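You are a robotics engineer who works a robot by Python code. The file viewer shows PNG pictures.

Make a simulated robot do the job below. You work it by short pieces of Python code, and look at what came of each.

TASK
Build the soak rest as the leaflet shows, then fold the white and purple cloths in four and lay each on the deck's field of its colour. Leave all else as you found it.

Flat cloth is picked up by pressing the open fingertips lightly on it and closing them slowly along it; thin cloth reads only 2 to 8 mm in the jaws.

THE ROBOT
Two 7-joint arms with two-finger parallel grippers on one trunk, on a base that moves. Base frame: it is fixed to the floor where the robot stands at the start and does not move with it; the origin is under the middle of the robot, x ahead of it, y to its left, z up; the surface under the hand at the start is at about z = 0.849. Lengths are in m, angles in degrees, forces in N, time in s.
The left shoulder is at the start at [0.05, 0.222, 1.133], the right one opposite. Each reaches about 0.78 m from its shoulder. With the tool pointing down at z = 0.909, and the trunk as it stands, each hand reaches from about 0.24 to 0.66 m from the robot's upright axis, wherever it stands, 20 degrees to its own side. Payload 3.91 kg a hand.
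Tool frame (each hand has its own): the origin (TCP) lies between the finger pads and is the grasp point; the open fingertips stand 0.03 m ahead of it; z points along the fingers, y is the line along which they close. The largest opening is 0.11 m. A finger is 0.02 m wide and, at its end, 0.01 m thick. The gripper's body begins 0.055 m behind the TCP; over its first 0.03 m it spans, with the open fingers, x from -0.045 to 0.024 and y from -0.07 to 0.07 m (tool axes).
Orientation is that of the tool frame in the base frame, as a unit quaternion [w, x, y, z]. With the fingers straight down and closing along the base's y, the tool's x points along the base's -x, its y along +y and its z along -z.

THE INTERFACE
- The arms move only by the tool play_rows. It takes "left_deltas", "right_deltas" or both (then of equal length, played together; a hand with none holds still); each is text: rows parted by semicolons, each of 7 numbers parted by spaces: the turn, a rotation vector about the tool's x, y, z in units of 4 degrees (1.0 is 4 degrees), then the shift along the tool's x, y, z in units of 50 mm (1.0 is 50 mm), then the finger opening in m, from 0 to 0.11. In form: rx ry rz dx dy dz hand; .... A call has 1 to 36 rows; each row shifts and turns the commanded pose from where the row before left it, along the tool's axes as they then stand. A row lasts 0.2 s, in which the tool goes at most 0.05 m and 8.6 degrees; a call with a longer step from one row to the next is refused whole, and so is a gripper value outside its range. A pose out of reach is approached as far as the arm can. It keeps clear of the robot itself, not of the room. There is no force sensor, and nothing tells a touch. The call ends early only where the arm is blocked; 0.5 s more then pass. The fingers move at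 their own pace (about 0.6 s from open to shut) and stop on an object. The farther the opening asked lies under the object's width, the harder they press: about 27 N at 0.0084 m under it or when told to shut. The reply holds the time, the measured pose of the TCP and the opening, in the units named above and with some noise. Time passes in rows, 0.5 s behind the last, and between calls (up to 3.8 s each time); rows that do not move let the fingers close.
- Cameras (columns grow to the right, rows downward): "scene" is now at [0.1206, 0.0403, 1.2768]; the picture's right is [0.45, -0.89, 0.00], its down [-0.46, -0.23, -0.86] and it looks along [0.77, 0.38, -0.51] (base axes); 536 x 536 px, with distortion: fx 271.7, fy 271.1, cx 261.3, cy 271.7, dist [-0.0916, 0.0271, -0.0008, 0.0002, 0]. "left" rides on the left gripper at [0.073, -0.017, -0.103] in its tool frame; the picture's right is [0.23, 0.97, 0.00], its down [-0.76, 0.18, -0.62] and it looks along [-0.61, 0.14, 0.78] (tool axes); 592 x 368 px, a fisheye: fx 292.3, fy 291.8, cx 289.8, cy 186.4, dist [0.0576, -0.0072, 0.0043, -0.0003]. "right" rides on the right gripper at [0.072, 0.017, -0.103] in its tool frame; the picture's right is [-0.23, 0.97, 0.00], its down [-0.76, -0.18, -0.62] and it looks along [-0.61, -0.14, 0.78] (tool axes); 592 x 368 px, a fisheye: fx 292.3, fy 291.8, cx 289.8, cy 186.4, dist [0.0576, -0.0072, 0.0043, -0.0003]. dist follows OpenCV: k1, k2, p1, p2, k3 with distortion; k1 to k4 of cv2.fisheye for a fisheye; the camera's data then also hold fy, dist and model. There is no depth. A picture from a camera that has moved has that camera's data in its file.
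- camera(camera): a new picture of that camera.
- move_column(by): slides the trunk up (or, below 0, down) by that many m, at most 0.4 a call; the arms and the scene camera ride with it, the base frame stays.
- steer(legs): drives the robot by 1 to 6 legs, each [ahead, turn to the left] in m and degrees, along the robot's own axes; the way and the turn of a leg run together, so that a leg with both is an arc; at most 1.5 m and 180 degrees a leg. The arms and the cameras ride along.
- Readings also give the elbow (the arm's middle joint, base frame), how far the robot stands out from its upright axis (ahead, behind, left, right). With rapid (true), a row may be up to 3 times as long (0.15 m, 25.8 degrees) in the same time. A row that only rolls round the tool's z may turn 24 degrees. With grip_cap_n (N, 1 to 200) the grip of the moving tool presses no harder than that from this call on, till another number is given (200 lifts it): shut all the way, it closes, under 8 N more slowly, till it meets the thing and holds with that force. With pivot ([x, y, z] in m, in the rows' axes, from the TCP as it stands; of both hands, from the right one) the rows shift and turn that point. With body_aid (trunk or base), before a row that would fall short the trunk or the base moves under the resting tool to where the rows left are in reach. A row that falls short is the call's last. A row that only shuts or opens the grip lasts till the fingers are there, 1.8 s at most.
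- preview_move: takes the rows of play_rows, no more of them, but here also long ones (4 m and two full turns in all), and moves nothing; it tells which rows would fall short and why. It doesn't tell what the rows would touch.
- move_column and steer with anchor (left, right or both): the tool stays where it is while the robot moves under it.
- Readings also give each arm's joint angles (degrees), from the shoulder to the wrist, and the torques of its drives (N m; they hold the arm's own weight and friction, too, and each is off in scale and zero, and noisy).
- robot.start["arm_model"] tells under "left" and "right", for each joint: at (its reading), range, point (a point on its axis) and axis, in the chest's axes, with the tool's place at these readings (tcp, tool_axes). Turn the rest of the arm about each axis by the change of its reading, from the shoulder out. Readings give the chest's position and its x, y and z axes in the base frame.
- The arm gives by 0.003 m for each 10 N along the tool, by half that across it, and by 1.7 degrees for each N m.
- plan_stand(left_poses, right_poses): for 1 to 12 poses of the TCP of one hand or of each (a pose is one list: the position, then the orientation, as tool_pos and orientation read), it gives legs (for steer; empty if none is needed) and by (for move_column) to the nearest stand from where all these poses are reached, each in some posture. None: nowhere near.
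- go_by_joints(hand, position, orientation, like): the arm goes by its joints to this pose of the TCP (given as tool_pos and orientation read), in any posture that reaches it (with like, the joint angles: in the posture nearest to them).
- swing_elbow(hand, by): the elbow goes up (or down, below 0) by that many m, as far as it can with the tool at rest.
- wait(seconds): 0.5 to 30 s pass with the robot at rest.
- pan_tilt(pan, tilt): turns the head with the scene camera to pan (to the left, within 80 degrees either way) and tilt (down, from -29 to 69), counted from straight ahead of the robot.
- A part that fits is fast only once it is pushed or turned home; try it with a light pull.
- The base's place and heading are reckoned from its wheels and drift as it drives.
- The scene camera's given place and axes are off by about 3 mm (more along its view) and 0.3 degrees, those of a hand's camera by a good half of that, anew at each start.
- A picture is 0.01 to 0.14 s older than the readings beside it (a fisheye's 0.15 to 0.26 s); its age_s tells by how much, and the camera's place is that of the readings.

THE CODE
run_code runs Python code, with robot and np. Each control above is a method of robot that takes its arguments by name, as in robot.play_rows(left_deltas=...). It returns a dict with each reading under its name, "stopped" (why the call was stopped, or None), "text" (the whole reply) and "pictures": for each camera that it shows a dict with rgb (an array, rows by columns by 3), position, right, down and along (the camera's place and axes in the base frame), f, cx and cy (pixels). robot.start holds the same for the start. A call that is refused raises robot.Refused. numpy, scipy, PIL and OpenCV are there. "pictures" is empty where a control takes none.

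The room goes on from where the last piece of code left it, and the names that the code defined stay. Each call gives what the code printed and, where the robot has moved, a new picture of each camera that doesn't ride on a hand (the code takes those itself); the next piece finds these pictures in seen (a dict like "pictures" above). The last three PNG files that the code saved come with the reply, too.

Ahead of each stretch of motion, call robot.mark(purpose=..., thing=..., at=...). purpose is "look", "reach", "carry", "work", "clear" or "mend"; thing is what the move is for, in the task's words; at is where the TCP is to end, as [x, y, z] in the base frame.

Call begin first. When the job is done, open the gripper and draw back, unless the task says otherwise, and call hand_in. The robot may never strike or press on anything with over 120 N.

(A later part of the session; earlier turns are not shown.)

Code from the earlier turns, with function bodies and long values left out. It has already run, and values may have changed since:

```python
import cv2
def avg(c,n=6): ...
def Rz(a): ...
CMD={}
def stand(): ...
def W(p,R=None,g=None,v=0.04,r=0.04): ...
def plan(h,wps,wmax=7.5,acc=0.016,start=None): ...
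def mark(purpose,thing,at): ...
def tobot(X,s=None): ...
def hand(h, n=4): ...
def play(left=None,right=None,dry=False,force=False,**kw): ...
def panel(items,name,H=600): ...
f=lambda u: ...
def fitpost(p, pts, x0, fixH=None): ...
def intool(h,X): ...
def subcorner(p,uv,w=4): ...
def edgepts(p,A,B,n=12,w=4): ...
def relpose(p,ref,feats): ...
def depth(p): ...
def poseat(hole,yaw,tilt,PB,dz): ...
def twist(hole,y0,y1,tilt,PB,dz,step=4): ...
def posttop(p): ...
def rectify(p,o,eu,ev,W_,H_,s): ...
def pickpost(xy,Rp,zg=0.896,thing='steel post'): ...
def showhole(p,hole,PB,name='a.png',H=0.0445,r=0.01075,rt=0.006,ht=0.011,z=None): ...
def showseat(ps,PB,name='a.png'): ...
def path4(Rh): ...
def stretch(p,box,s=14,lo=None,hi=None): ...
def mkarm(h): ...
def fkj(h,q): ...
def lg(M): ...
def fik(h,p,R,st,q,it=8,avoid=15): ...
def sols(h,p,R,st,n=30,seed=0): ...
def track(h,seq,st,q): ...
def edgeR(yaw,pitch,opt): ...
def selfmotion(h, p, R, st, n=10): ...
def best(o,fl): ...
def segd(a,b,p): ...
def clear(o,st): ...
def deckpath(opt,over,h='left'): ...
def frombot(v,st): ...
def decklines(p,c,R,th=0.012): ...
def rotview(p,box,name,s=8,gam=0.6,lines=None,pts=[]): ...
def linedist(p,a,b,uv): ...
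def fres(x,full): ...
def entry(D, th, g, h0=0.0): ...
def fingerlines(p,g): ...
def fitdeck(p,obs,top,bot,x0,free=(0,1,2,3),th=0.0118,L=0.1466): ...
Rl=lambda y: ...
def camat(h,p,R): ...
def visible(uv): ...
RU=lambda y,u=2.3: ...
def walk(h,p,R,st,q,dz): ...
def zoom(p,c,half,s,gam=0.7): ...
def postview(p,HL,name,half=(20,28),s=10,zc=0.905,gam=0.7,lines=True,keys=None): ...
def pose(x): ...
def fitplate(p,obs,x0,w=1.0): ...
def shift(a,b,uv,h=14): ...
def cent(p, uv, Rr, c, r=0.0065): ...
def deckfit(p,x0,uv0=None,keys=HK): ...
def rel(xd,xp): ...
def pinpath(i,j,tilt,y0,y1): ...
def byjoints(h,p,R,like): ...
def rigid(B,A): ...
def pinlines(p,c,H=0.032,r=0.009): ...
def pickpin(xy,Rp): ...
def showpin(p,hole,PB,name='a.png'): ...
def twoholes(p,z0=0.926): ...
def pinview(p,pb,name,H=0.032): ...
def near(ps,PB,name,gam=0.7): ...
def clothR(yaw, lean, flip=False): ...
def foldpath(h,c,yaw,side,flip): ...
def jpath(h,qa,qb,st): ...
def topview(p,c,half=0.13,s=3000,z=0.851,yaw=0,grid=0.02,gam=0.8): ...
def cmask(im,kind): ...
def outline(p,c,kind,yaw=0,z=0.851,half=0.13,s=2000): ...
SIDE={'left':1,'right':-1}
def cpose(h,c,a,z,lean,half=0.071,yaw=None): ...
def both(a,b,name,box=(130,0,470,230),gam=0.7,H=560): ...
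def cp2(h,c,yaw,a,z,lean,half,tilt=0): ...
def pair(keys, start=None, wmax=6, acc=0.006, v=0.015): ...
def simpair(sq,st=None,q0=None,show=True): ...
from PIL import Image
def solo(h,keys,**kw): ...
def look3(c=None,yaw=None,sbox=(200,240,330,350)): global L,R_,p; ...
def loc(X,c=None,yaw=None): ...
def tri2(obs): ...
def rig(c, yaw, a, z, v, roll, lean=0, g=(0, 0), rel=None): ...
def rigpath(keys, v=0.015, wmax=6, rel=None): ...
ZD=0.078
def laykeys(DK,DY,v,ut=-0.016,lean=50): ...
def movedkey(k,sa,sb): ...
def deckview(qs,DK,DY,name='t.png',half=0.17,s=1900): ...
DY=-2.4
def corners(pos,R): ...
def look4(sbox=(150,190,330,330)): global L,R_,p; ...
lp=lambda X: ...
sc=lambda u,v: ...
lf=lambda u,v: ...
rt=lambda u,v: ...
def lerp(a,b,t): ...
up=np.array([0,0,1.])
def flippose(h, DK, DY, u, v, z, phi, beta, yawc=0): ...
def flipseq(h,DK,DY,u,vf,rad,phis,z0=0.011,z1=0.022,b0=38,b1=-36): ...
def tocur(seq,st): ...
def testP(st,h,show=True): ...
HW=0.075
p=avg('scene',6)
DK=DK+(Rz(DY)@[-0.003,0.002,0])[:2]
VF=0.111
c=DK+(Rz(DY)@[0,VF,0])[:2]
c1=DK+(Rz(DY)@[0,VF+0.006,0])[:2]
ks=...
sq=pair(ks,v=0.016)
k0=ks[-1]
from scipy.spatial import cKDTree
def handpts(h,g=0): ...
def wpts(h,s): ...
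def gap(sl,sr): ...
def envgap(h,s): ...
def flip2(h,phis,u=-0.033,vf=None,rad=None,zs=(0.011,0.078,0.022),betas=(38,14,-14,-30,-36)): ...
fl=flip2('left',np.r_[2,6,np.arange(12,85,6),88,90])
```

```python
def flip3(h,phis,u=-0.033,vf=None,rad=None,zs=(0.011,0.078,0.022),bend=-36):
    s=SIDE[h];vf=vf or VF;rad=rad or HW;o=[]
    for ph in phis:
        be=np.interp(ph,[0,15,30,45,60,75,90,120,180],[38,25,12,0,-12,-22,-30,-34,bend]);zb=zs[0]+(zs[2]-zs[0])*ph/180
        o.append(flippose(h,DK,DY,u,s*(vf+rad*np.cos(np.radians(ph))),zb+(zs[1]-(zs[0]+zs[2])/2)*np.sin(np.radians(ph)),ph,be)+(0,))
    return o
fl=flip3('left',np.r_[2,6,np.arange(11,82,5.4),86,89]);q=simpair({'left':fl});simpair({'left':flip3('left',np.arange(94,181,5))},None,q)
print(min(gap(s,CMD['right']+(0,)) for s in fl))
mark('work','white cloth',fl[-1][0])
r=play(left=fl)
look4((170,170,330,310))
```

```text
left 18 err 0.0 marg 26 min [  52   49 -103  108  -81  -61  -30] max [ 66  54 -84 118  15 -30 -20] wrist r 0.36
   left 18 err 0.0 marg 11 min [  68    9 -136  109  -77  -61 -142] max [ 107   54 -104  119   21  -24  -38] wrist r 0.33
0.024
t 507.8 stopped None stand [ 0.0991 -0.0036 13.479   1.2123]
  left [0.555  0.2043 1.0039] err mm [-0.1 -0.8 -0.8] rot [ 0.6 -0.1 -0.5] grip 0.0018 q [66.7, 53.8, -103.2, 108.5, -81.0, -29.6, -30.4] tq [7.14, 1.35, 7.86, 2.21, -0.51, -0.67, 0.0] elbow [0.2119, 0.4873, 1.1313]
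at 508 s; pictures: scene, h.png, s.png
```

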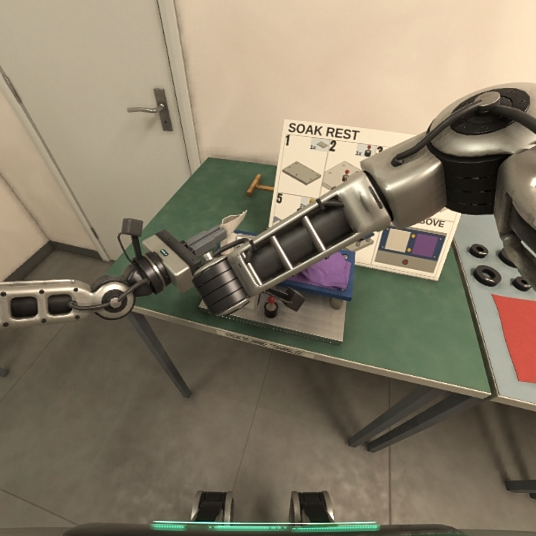

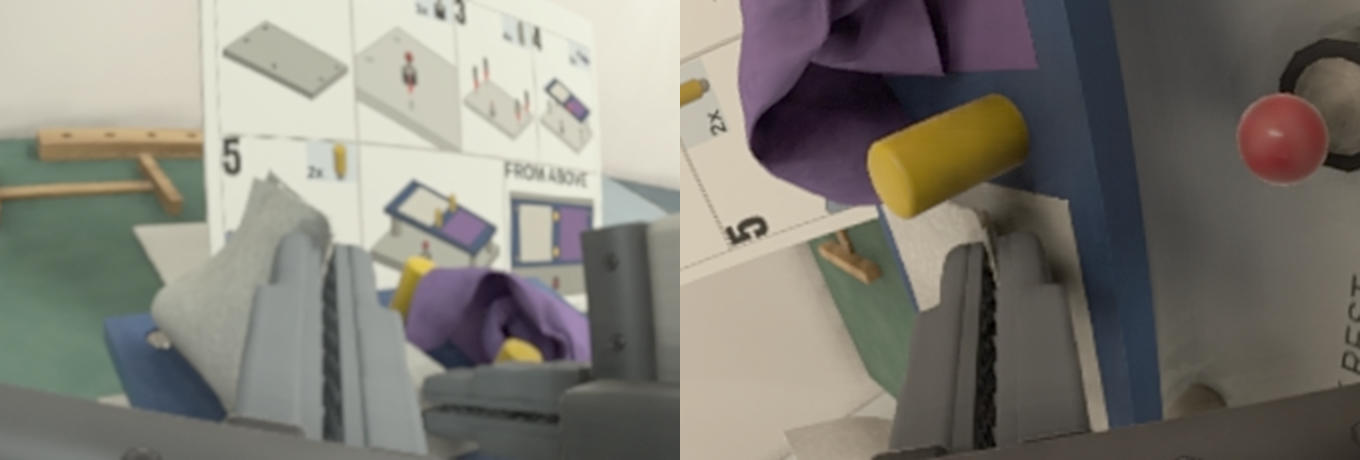

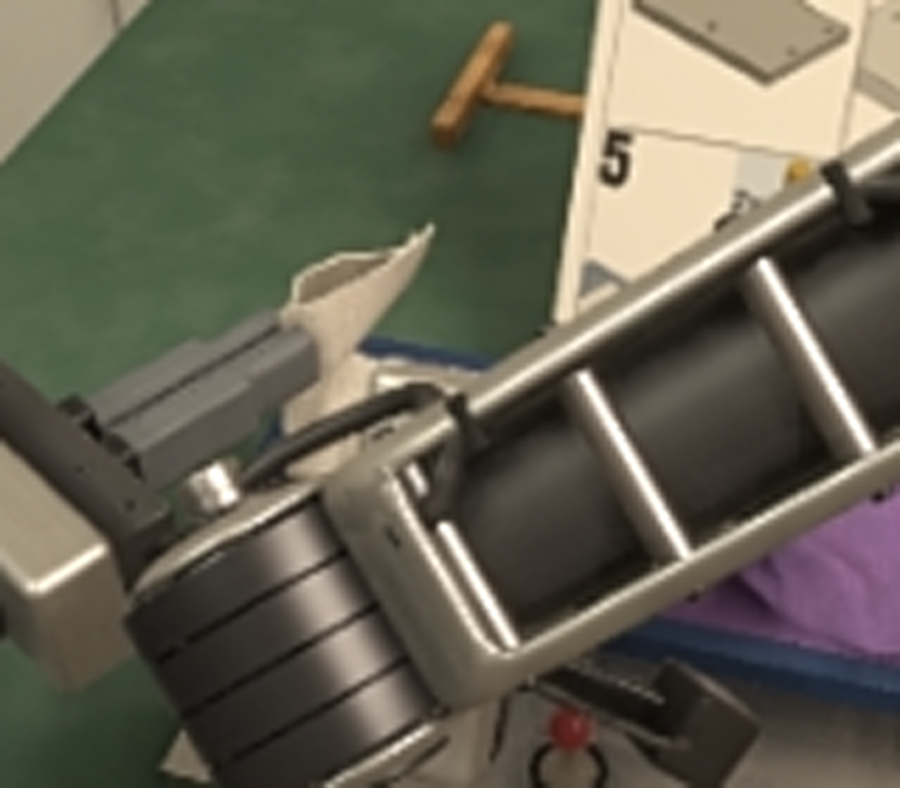

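```python
P0,R0=CMD['right'];ax=R0[:,2]
pre=[(P0+up*0.001,R0,0.009),(P0+up*0.0035,R0,0.016)]
e=cp2('right',DK,DY,-0.06,ZD+0.10,25,0.17,0)
mid=P0+up*0.012-ax*0.04
sR=pre+plan('right',[W(mid,R0,0.02,0.014,0.012),W(mid+Rz(DY)@[0,-0.05,0.035],R0,0.026,0.03,0.03),W(e[0],e[1],0.03,0.035)],start=pre[-1],wmax=6)
print(min(gap(CMD['left']+(0,),s) for s in sR),[min(envgap('right',s).values()) for s in sR]);simpair({'right':sR})
mark('clear','white cloth',e[0]);r=play(right=sR)
look4((190,190,330,300))
```

```text
0.025 [0.0, 0.0, 0.006, 0.015, 0.026, 0.034, 0.042, 0.051, 0.067, 0.077, 0.082, 0.087, 0.09, 0.092]
   right 14 err 0.0 marg 12 min [  96   -3 -123   99   46  -94   10] max [ 117   48 -115  132   74  -78   43] wrist r 0.28
t 511.5 stopped None stand [ 0.0992 -0.0038 13.4734  1.2128]
  right [ 0.528  -0.0932  1.0539] err mm [-1.2 -2.  -0.3] rot [ 0.2  0.1 -0.5] grip 0.0299 q [116.3, 48.6, -115.6, 131.6, 74.1, -77.9, 10.3] tq [7.84, -2.31, 3.48, -0.97, -0.32, -0.06, -0.01] elbow [0.4349, -0.3686, 1.2969]
at 512 s; pictures: scene, h.png, s.png
```

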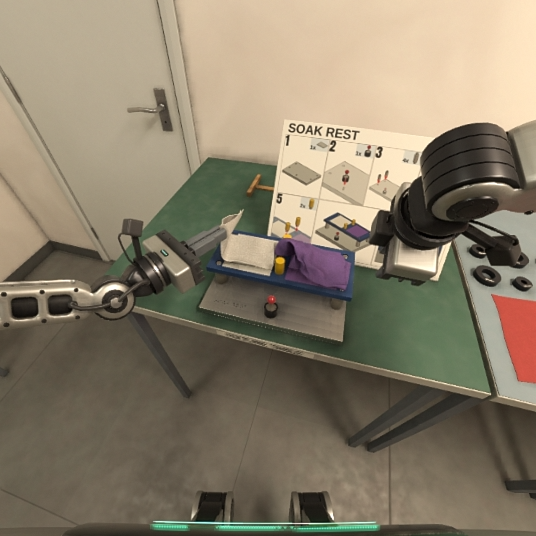

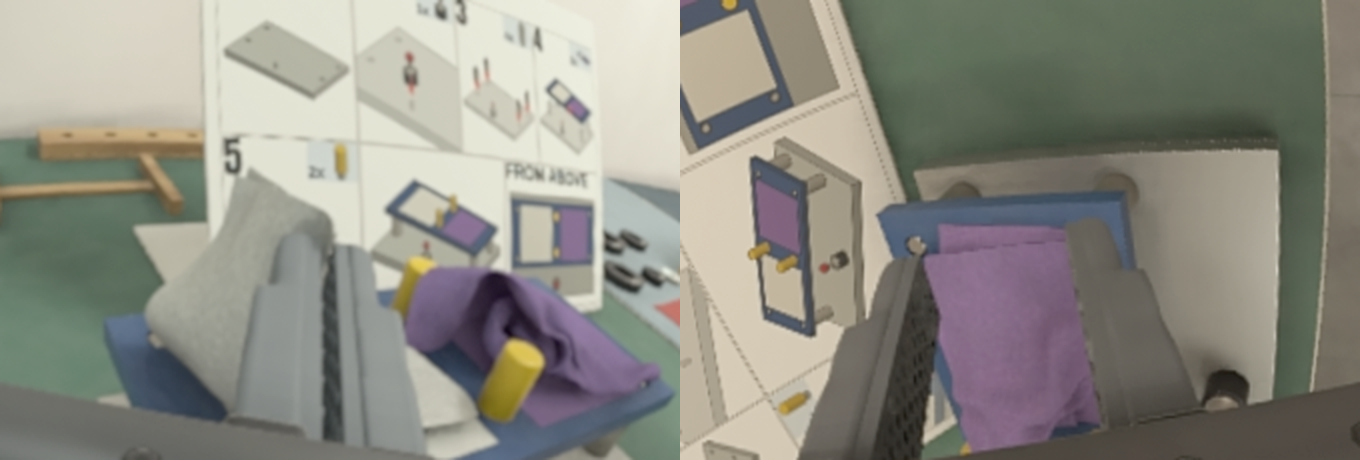

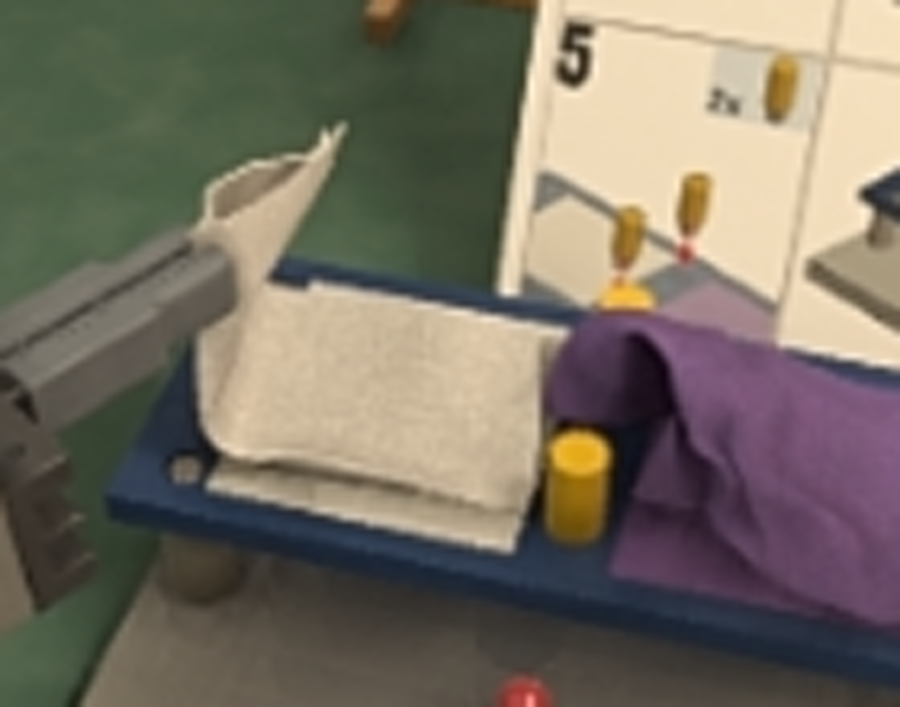

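```python
deckview([p],DK,DY,'t0.png')
fl=flip3('left',np.r_[91,95,np.arange(101,150,6),153,155],zs=(0.011,0.077,0.022));simpair({'left':fl})
print(min(gap(s,CMD['right']+(0.03,)) for s in fl),envgap('left',fl[-1]))
mark('work','white cloth',fl[-1][0]);r=play(left=fl)
look4((190,190,330,300))
```

```text
left 13 err 0.0 marg 11 min [  67   23 -136  109  -80  -48 -121] max [ 107   54 -103  119    3  -24  -33] wrist r 0.35
0.115 {'deck': 0.034, 'pin': 0.025, 'sty': 0.062, 'plate': 0.091}
t 514.6 stopped None stand [ 0.0993 -0.0035 13.479   1.2119]
  left [0.5531 0.128  0.985 ] err mm [-0.4 -0.3 -3.7] rot [ 0.5 -0.1 -0.3] grip 0.0018 q [102.1, 26.4, -130.4, 118.7, 5.1, -48.2, -129.2] tq [8.68, -0.92, 6.62, 0.59, -0.75, -0.13, -0.07] elbow [0.3305, 0.4033, 1.2533]
at 515 s; pictures: scene, t0.png, h.png, s.png
```

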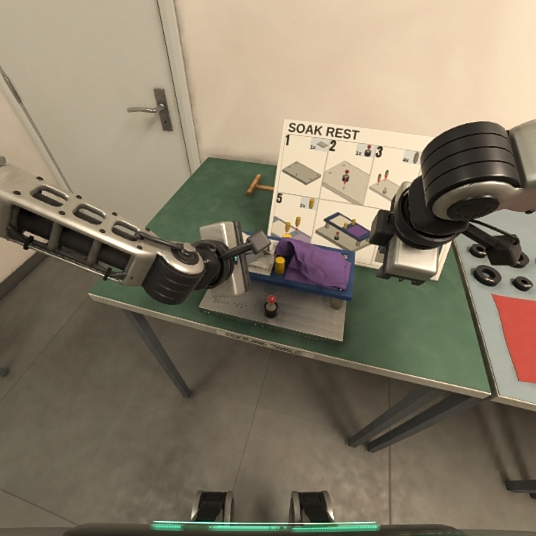

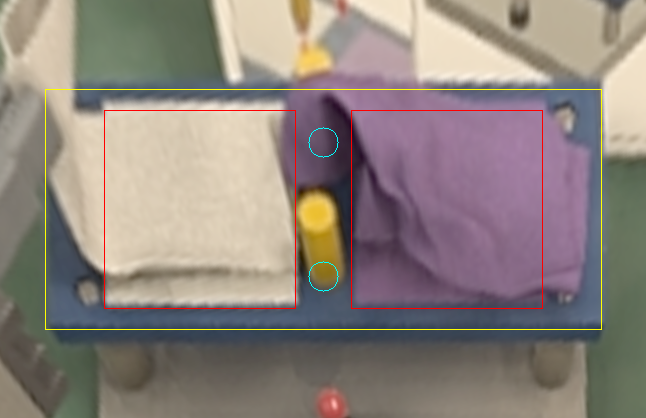

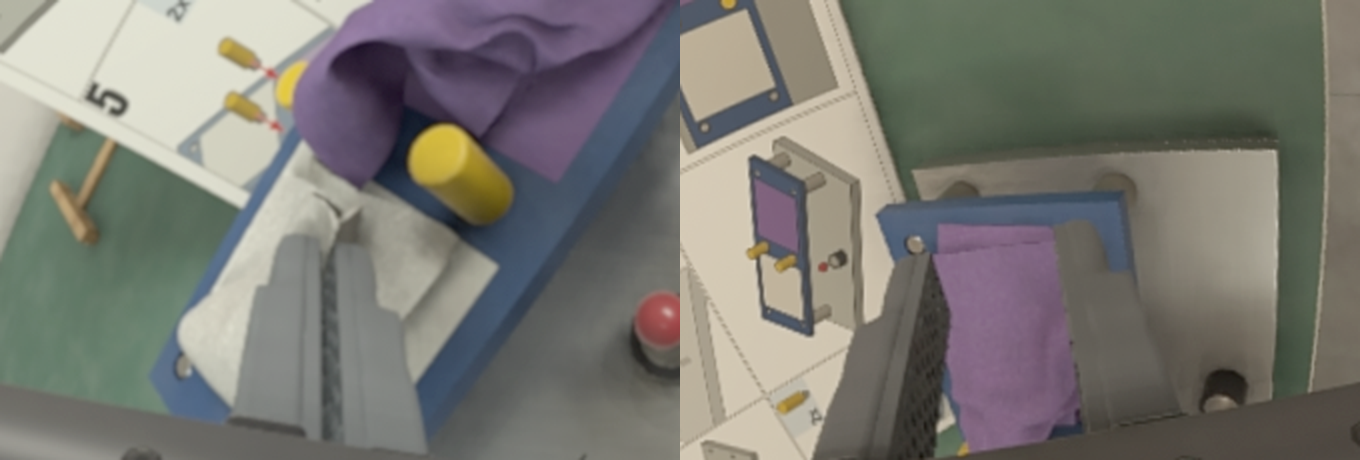

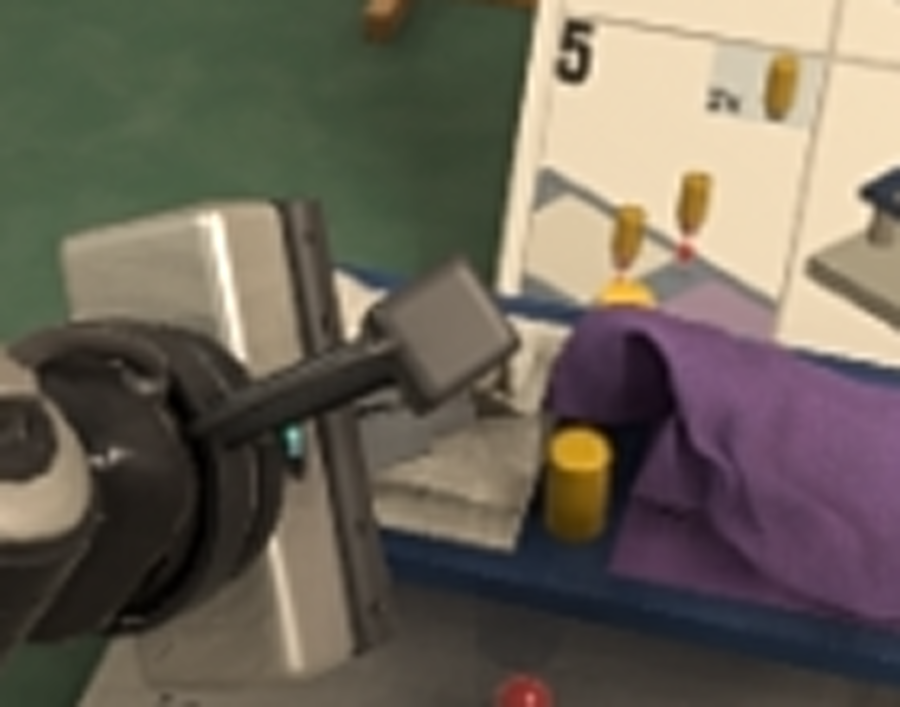

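```python
L=hand('left',10)
def fieldview(qs,s=1,z=0.929,name='t.png',half=0.09,sc_=4000):
    c=DK+(Rz(DY)@[0,s*0.065,0])[:2];ims=[]
    for q in qs:
        im=topview(q,c,half,sc_,z,DY,0.01,1.0).copy();P=lambda u,v:(int(round((half-v)*sc_)),int(round((half-u)*sc_)))
        cv2.rectangle(im,P(.052,.0505),P(-.052,-.0505),(255,0,0),1);ims.append(im)
    Image.fromarray(np.hstack(ims)).save(name)
fieldview([L,p]);panel([(L,(190,50,400,220),1.0)],'h.png',H=750)
```

```text
at 515 s; pictures: t.png, h.png
```

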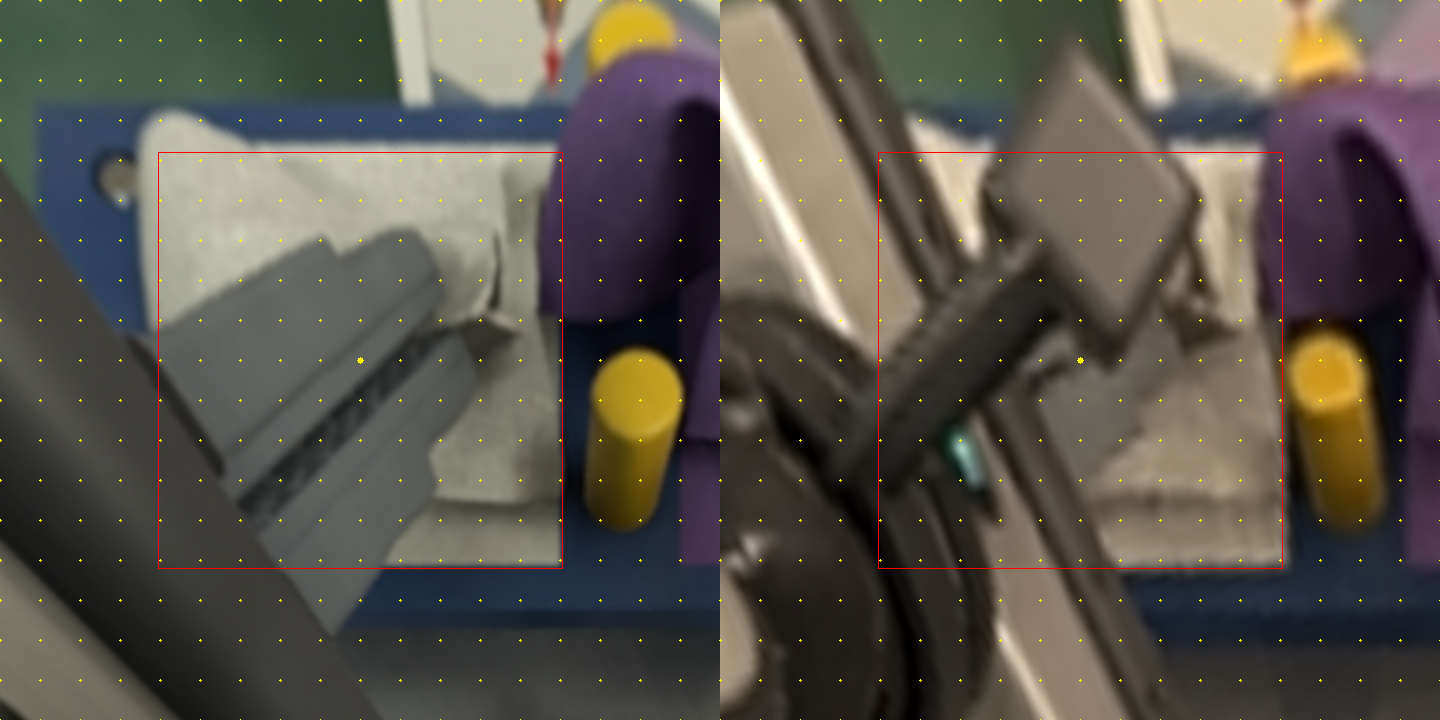

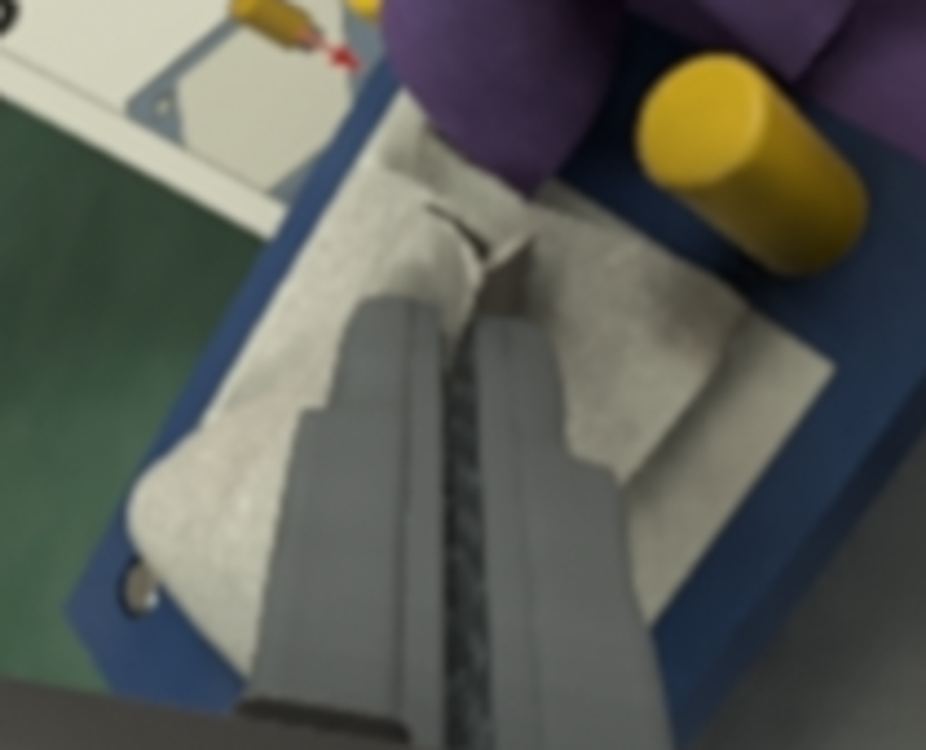

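```python
e=flippose('left',DK,DY,-0.030,0.032,0.019,178,-35,-5)
sL=plan('left',[W(e[0],e[1],0,0.008)],wmax=5);simpair({'left':sL});print(len(sL),envgap('left',sL[-1]))
mark('work','white cloth',e[0]);r=play(left=sL)
L=hand('left',8);p=avg('scene',6);fieldview([L,p]);panel([(L,(190,50,400,220),1.0)],'h.png',H=750)
```

```text
left 5 err 0.0 marg 13 min [ 103   13 -134  115    7  -58 -145] max [ 104   24 -132  118   15  -50 -131] wrist r 0.33
5 {'deck': 0.01, 'pin': 0.014, 'sty': 0.034, 'plate': 0.067}
t 516.2 stopped None stand [ 0.0976 -0.0039 13.479   1.2111]
  left [0.5567 0.1121 0.9632] err mm [ 0.7 -0.5  0. ] rot [ 0.7 -0.3 -0.4] grip 0.0018 q [103.6, 13.2, -134.2, 114.9, 15.0, -57.8, -146.1] tq [9.04, -0.42, 6.14, 0.06, -0.97, -0.32, -0.06] elbow [0.3643, 0.3428, 1.2664]
at 516 s; pictures: scene, t.png, h.png
```

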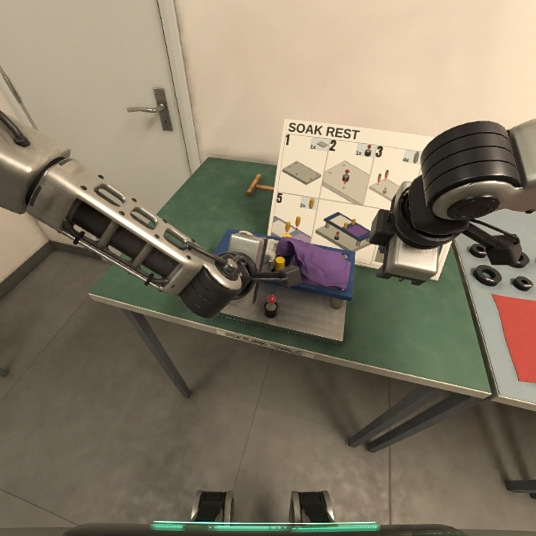

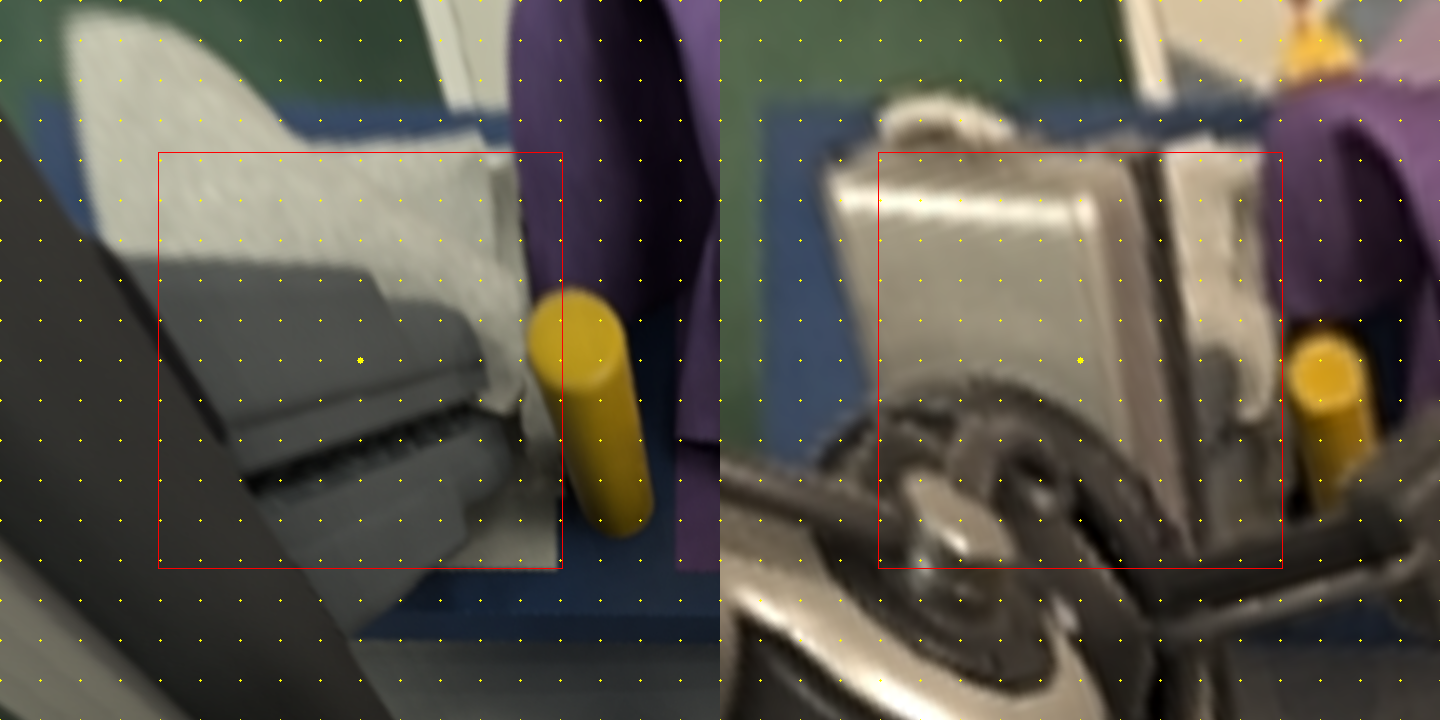

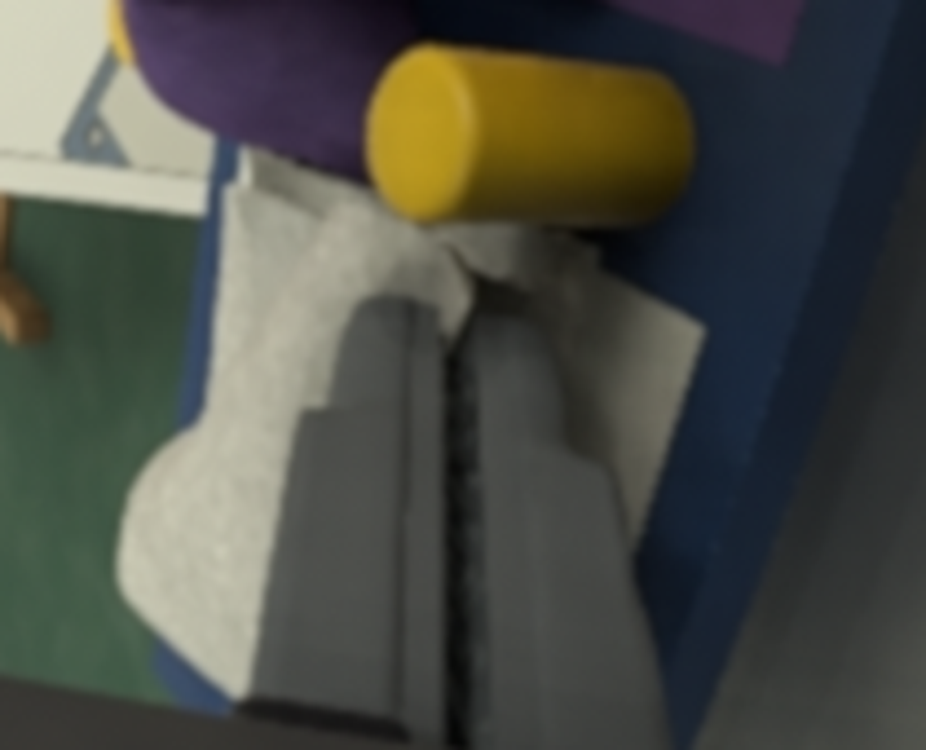

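```python
P0,R0=CMD['left'];ax=R0[:,2]
pre=[(P0+up*0.001,R0,0.008),(P0+up*0.004,R0,0.015)]
mid=P0+up*0.004-ax*0.038
e1=flippose('left',DK,DY,-0.085,0.11,0.06,120,-25);e2=flippose('left',DK,DY,-0.075,0.175,0.06,60,-5)
sL=pre+plan('left',[W(mid,R0,0.016,0.012,0.01),W(e1[0],e1[1],0.008,0.03,0.03),W(e2[0],e2[1],0.0,0.03)],start=pre[-1],wmax=8)
simpair({'left':sL});print(len(sL),[min(envgap('left',s).values()) for s in sL])
mark('clear','white cloth',e2[0]);r=play(left=sL)
L=hand('left',8);p=avg('scene',8);fieldview([L,p]);panel([(L,(190,20,450,220),1.0),(p,(205,215,305,292),1.0)],'h.png',H=560)
```

```text
left 22 err 0.0 marg 14 min [  52   14 -133  115  -61  -62 -148] max [106  60 -98 128  17 -38 -30] wrist r 0.31
22 [0.007, 0.008, 0.013, 0.019, 0.027, 0.031, 0.033, 0.035, 0.038, 0.042, 0.046, 0.05, 0.053, 0.053, 0.054, 0.054, 0.053, 0.053, 0.054, 0.055, 0.057, 0.057]
t 521.0 stopped None stand [ 0.0981 -0.0032 13.479   1.2115]
  left [0.5116 0.2566 0.9848] err mm [ 0.1 -0.5 -0.9] rot [ 0.2 -0.1 -0.2] grip 0.0 q [49.6, 57.9, -95.4, 118.6, -60.9, -54.3, -30.5] tq [5.66, 2.21, 6.48, 3.85, -1.02, -0.4, -0.08] elbow [0.1683, 0.4895, 1.0962]
at 521 s; pictures: scene, t.png, h.png
```

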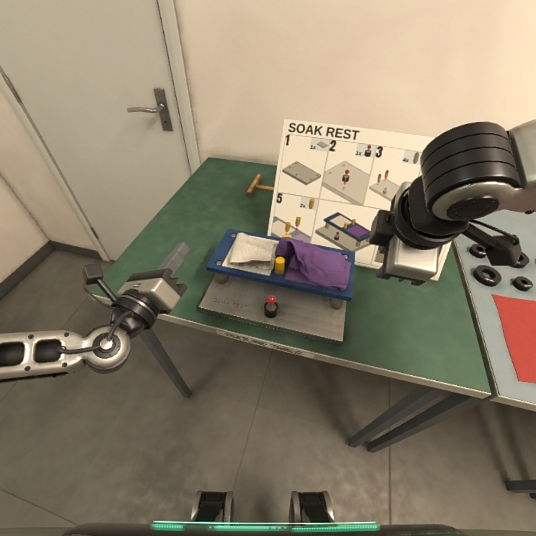

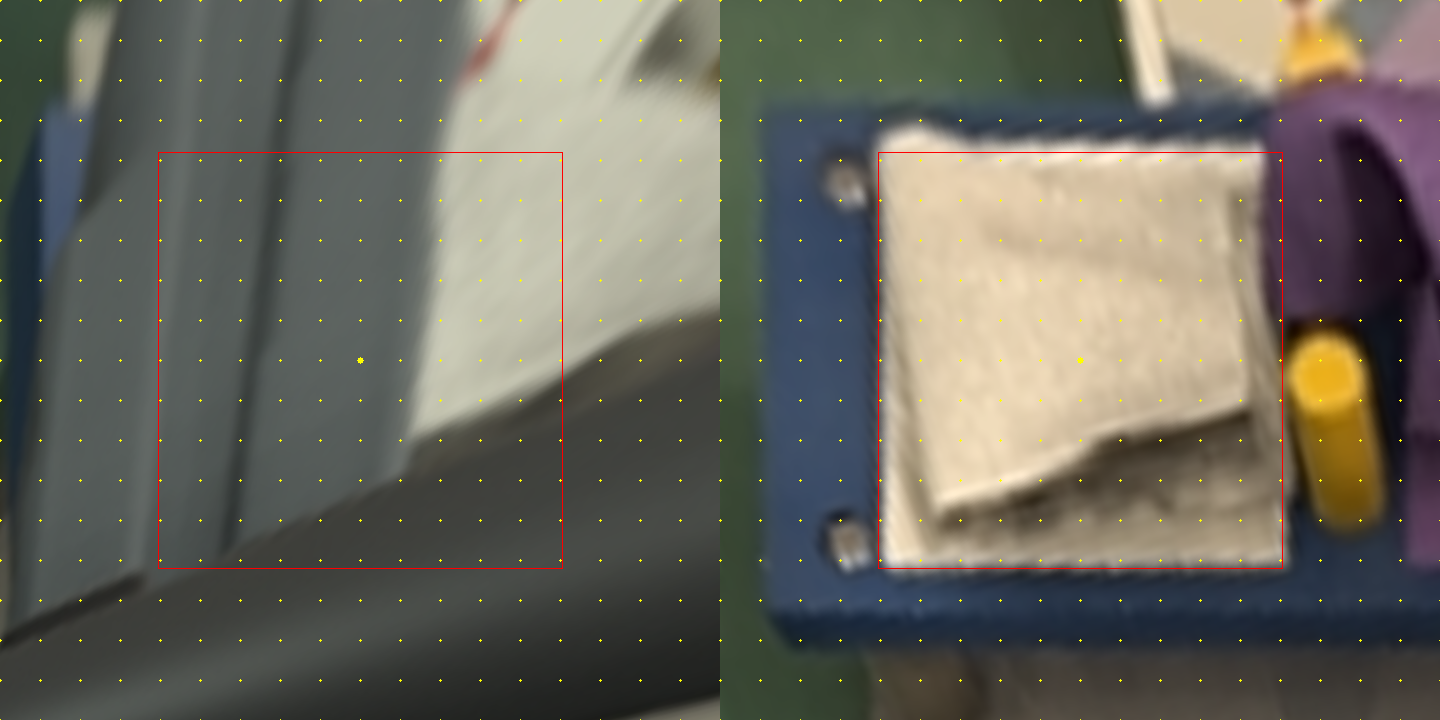

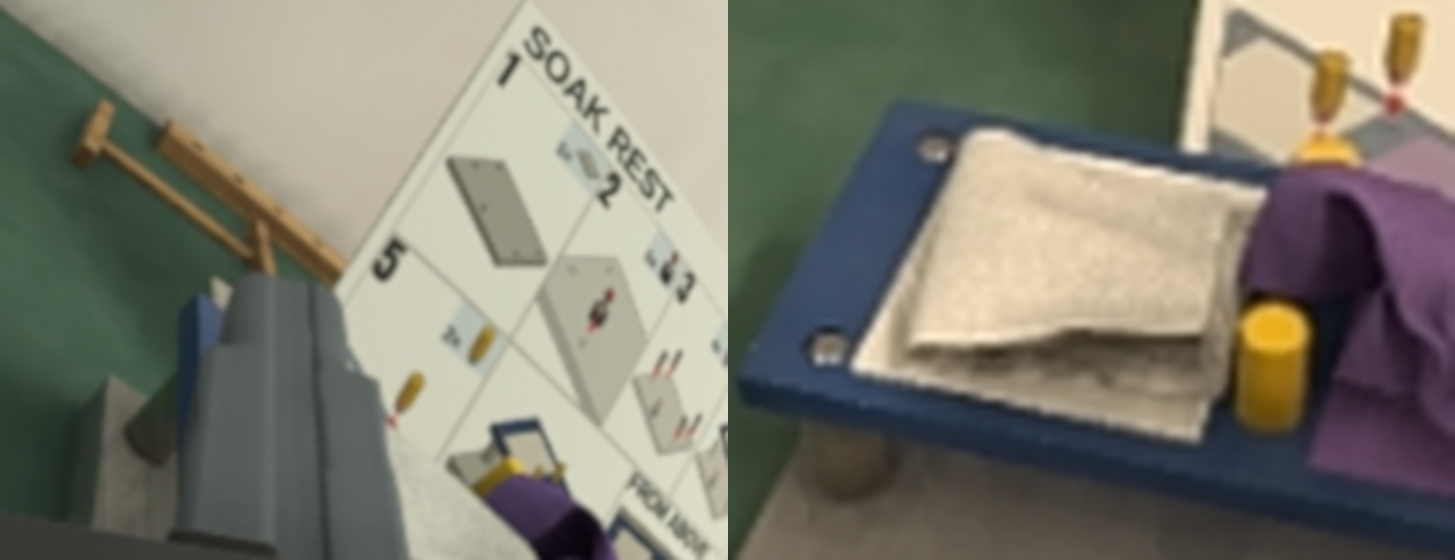

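```python
R_=hand('right',10);p=avg('scene',12)
panel([(R_,(200,80,420,260),0.7)],'h.png',H=800)
panel([(p,(265,225,365,305),0.6)],'s.png',H=800)
fieldview([R_,p],-1)
```

```text
at 521 s; pictures: h.png, s.png, t.png
```

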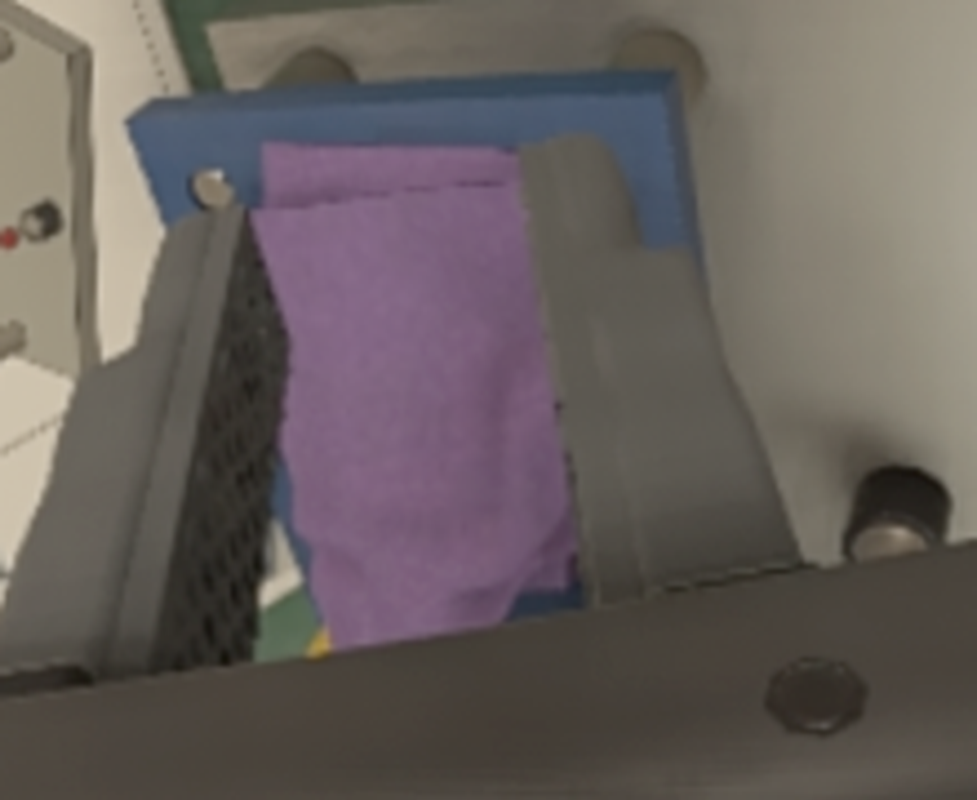

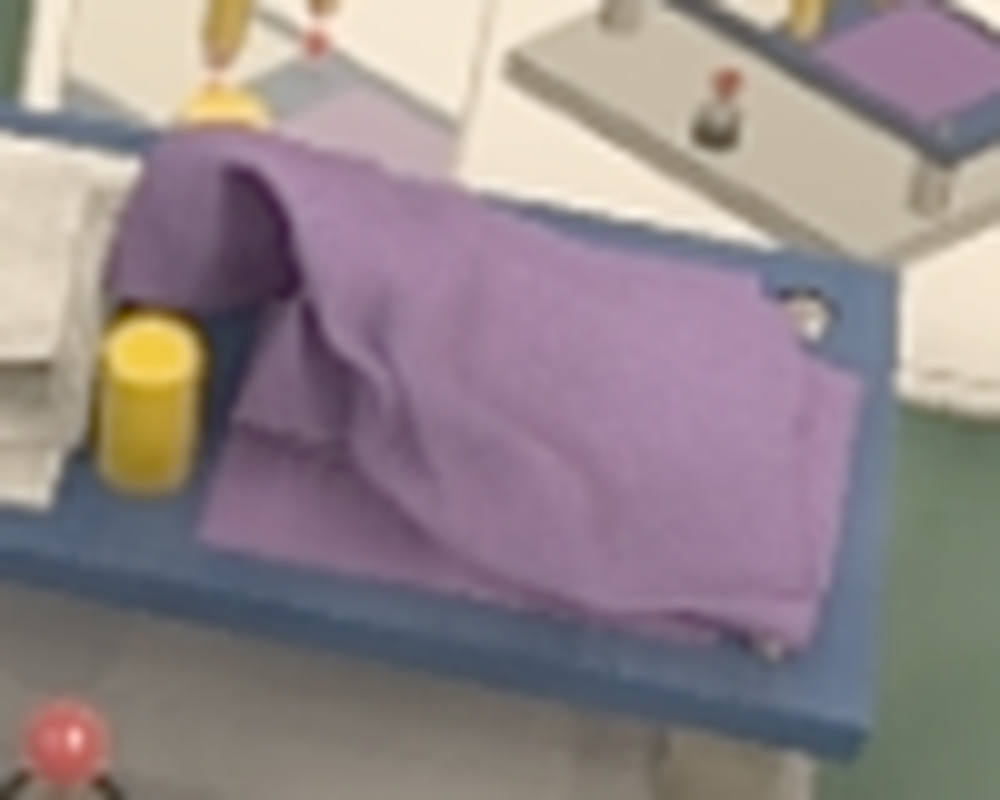

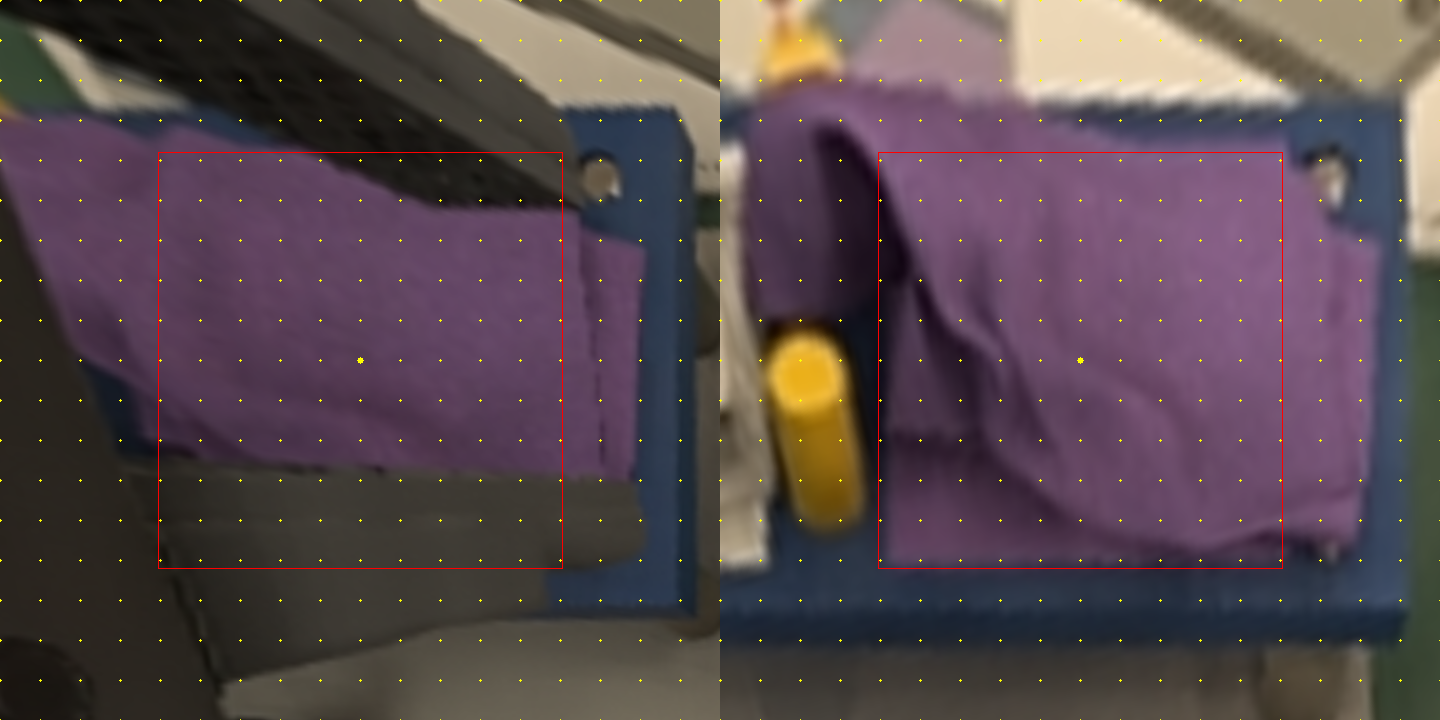

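```python
sA=stand();sB=(sA[0],sA[1],-20.,sA[3])
eR=lambda z,g:cp2('right',DK,DY,0.020,ZD+z,0,0.106,0)+(g,)
a=eR(0.05,0.024);b=eR(0.012,0.024)
sR=plan('right',[W(a[0],a[1],0.024,0.03,0.02),W(b[0],b[1],0.024,0.015)])
Hc=np.array([0.555,-0.235]);YH=-8
tomove=lambda s:(frombot(tobot(s[0],sB),sA),Rz(sA[2]-sB[2])@s[1])
wL=tomove(cp2('left',Hc,YH,-0.03,0.20,10,0.13,55))
sL=plan('left',[W(CMD['left'][0]+[0.0,0,0.05],None,0.02,0.03,0.03),W(wL[0],wL[1],0.05,0.03)])
q=simpair({'left':sL,'right':sR+[sR[-1]]*max(0,len(sL)-len(sR))});print(np.round(wL[0],3),gap(sL[-1],sR[-1]),envgap('left',sL[-1]),min(min(envgap('left',s).values()) for s in sL))
hR=tomove(cp2('right',Hc,YH,0,0.31,15,0.03,30));print(np.round(hR[0],3))
u1=eR(0.09,0)
s2=plan('right',[W(u1[0]+[-0.005,-0.015,0],u1[1],0,0.02,0.03),W(hR[0],hR[1],0,0.03)],start=b)
simpair({'right':s2},None,q);print(min(gap(sL[-1],s) for s in s2))
```

```text
left 21 err 0.0 marg 9 min [ 51  57 -95 116 -58 -54 -38] max [ 75  62 -76 135  99 -39 -28] wrist r 0.35
   right 21 err 0.0 marg 16 min [  98   29 -115   83   77  -77  -23] max [ 115   47 -112  128  101  -72    7] wrist r 0.37
   forearm gap 0.395
[0.511 0.181 1.066] 0.158 {'deck': 0.118, 'pin': 0.125, 'sty': 0.125, 'plate': 0.165} 0.067
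[0.62  0.012 1.184]
   right 12 err 0.0 marg 35 min [  99   30 -112   84  100  -79  -61] max [108  40 -90  89 120 -73 -23] wrist r 0.52
0.16
at 521 s; pictures: none, as the robot has not moved
```

```python
wL=tomove(cp2('left',Hc,YH,0.0,0.20,0,0.125,55))
sL=plan('left',[W(CMD['left'][0]+[0.01,0,0.05],None,0.02,0.03,0.03),W(wL[0],wL[1],0.05,0.035)],wmax=8.3)
simpair({'left':sL});print(len(sL),len(sR))
mark('reach','purple cloth',b[0]);r0=play(left=sL,right=sR)
R_=hand('right',8);L=hand('left',8);p=avg('scene',6)
panel([(R_,(200,50,420,230),0.7)],'h.png',H=700);fieldview([R_,p],-1)
Image.fromarray(cv2.resize(L['rgb'],None,fx=2,fy=2,interpolation=cv2.INTER_CUBIC)).save('s.png')
```

```text
left 21 err 0.0 marg 13 min [ 51  51 -95 103 -58 -54 -40] max [ 77  60 -73 131 111 -46 -32] wrist r 0.36
21 8
t 525.8 stopped None stand [ 0.0981 -0.0032 13.479   1.2117]
  left [0.5431 0.1881 1.064 ] err mm [ 0.4 -2.4 -2.2] rot [ 0.3 -0.3 -0.2] grip 0.05 q [71.5, 50.9, -72.9, 102.7, 110.9, -48.1, -40.0] tq [8.87, 0.37, 8.77, 1.1, 0.42, 0.4, 0.04] elbow [0.2315, 0.4822, 1.1561]
  right [ 0.6237 -0.0342  0.9685] err mm [-0.7 -3.1 -0.5] rot [ 0.1 -0.1 -0.7] grip 0.0247 q [98.1, 29.7, -112.8, 83.6, 99.6, -72.2, -22.6] tq [11.51, -0.98, 4.03, -1.07, -0.02, -0.05, 0.03] elbow [0.4882, -0.2743, 1.2395]
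at 526 s; pictures: scene, h.png, t.png, s.png
```

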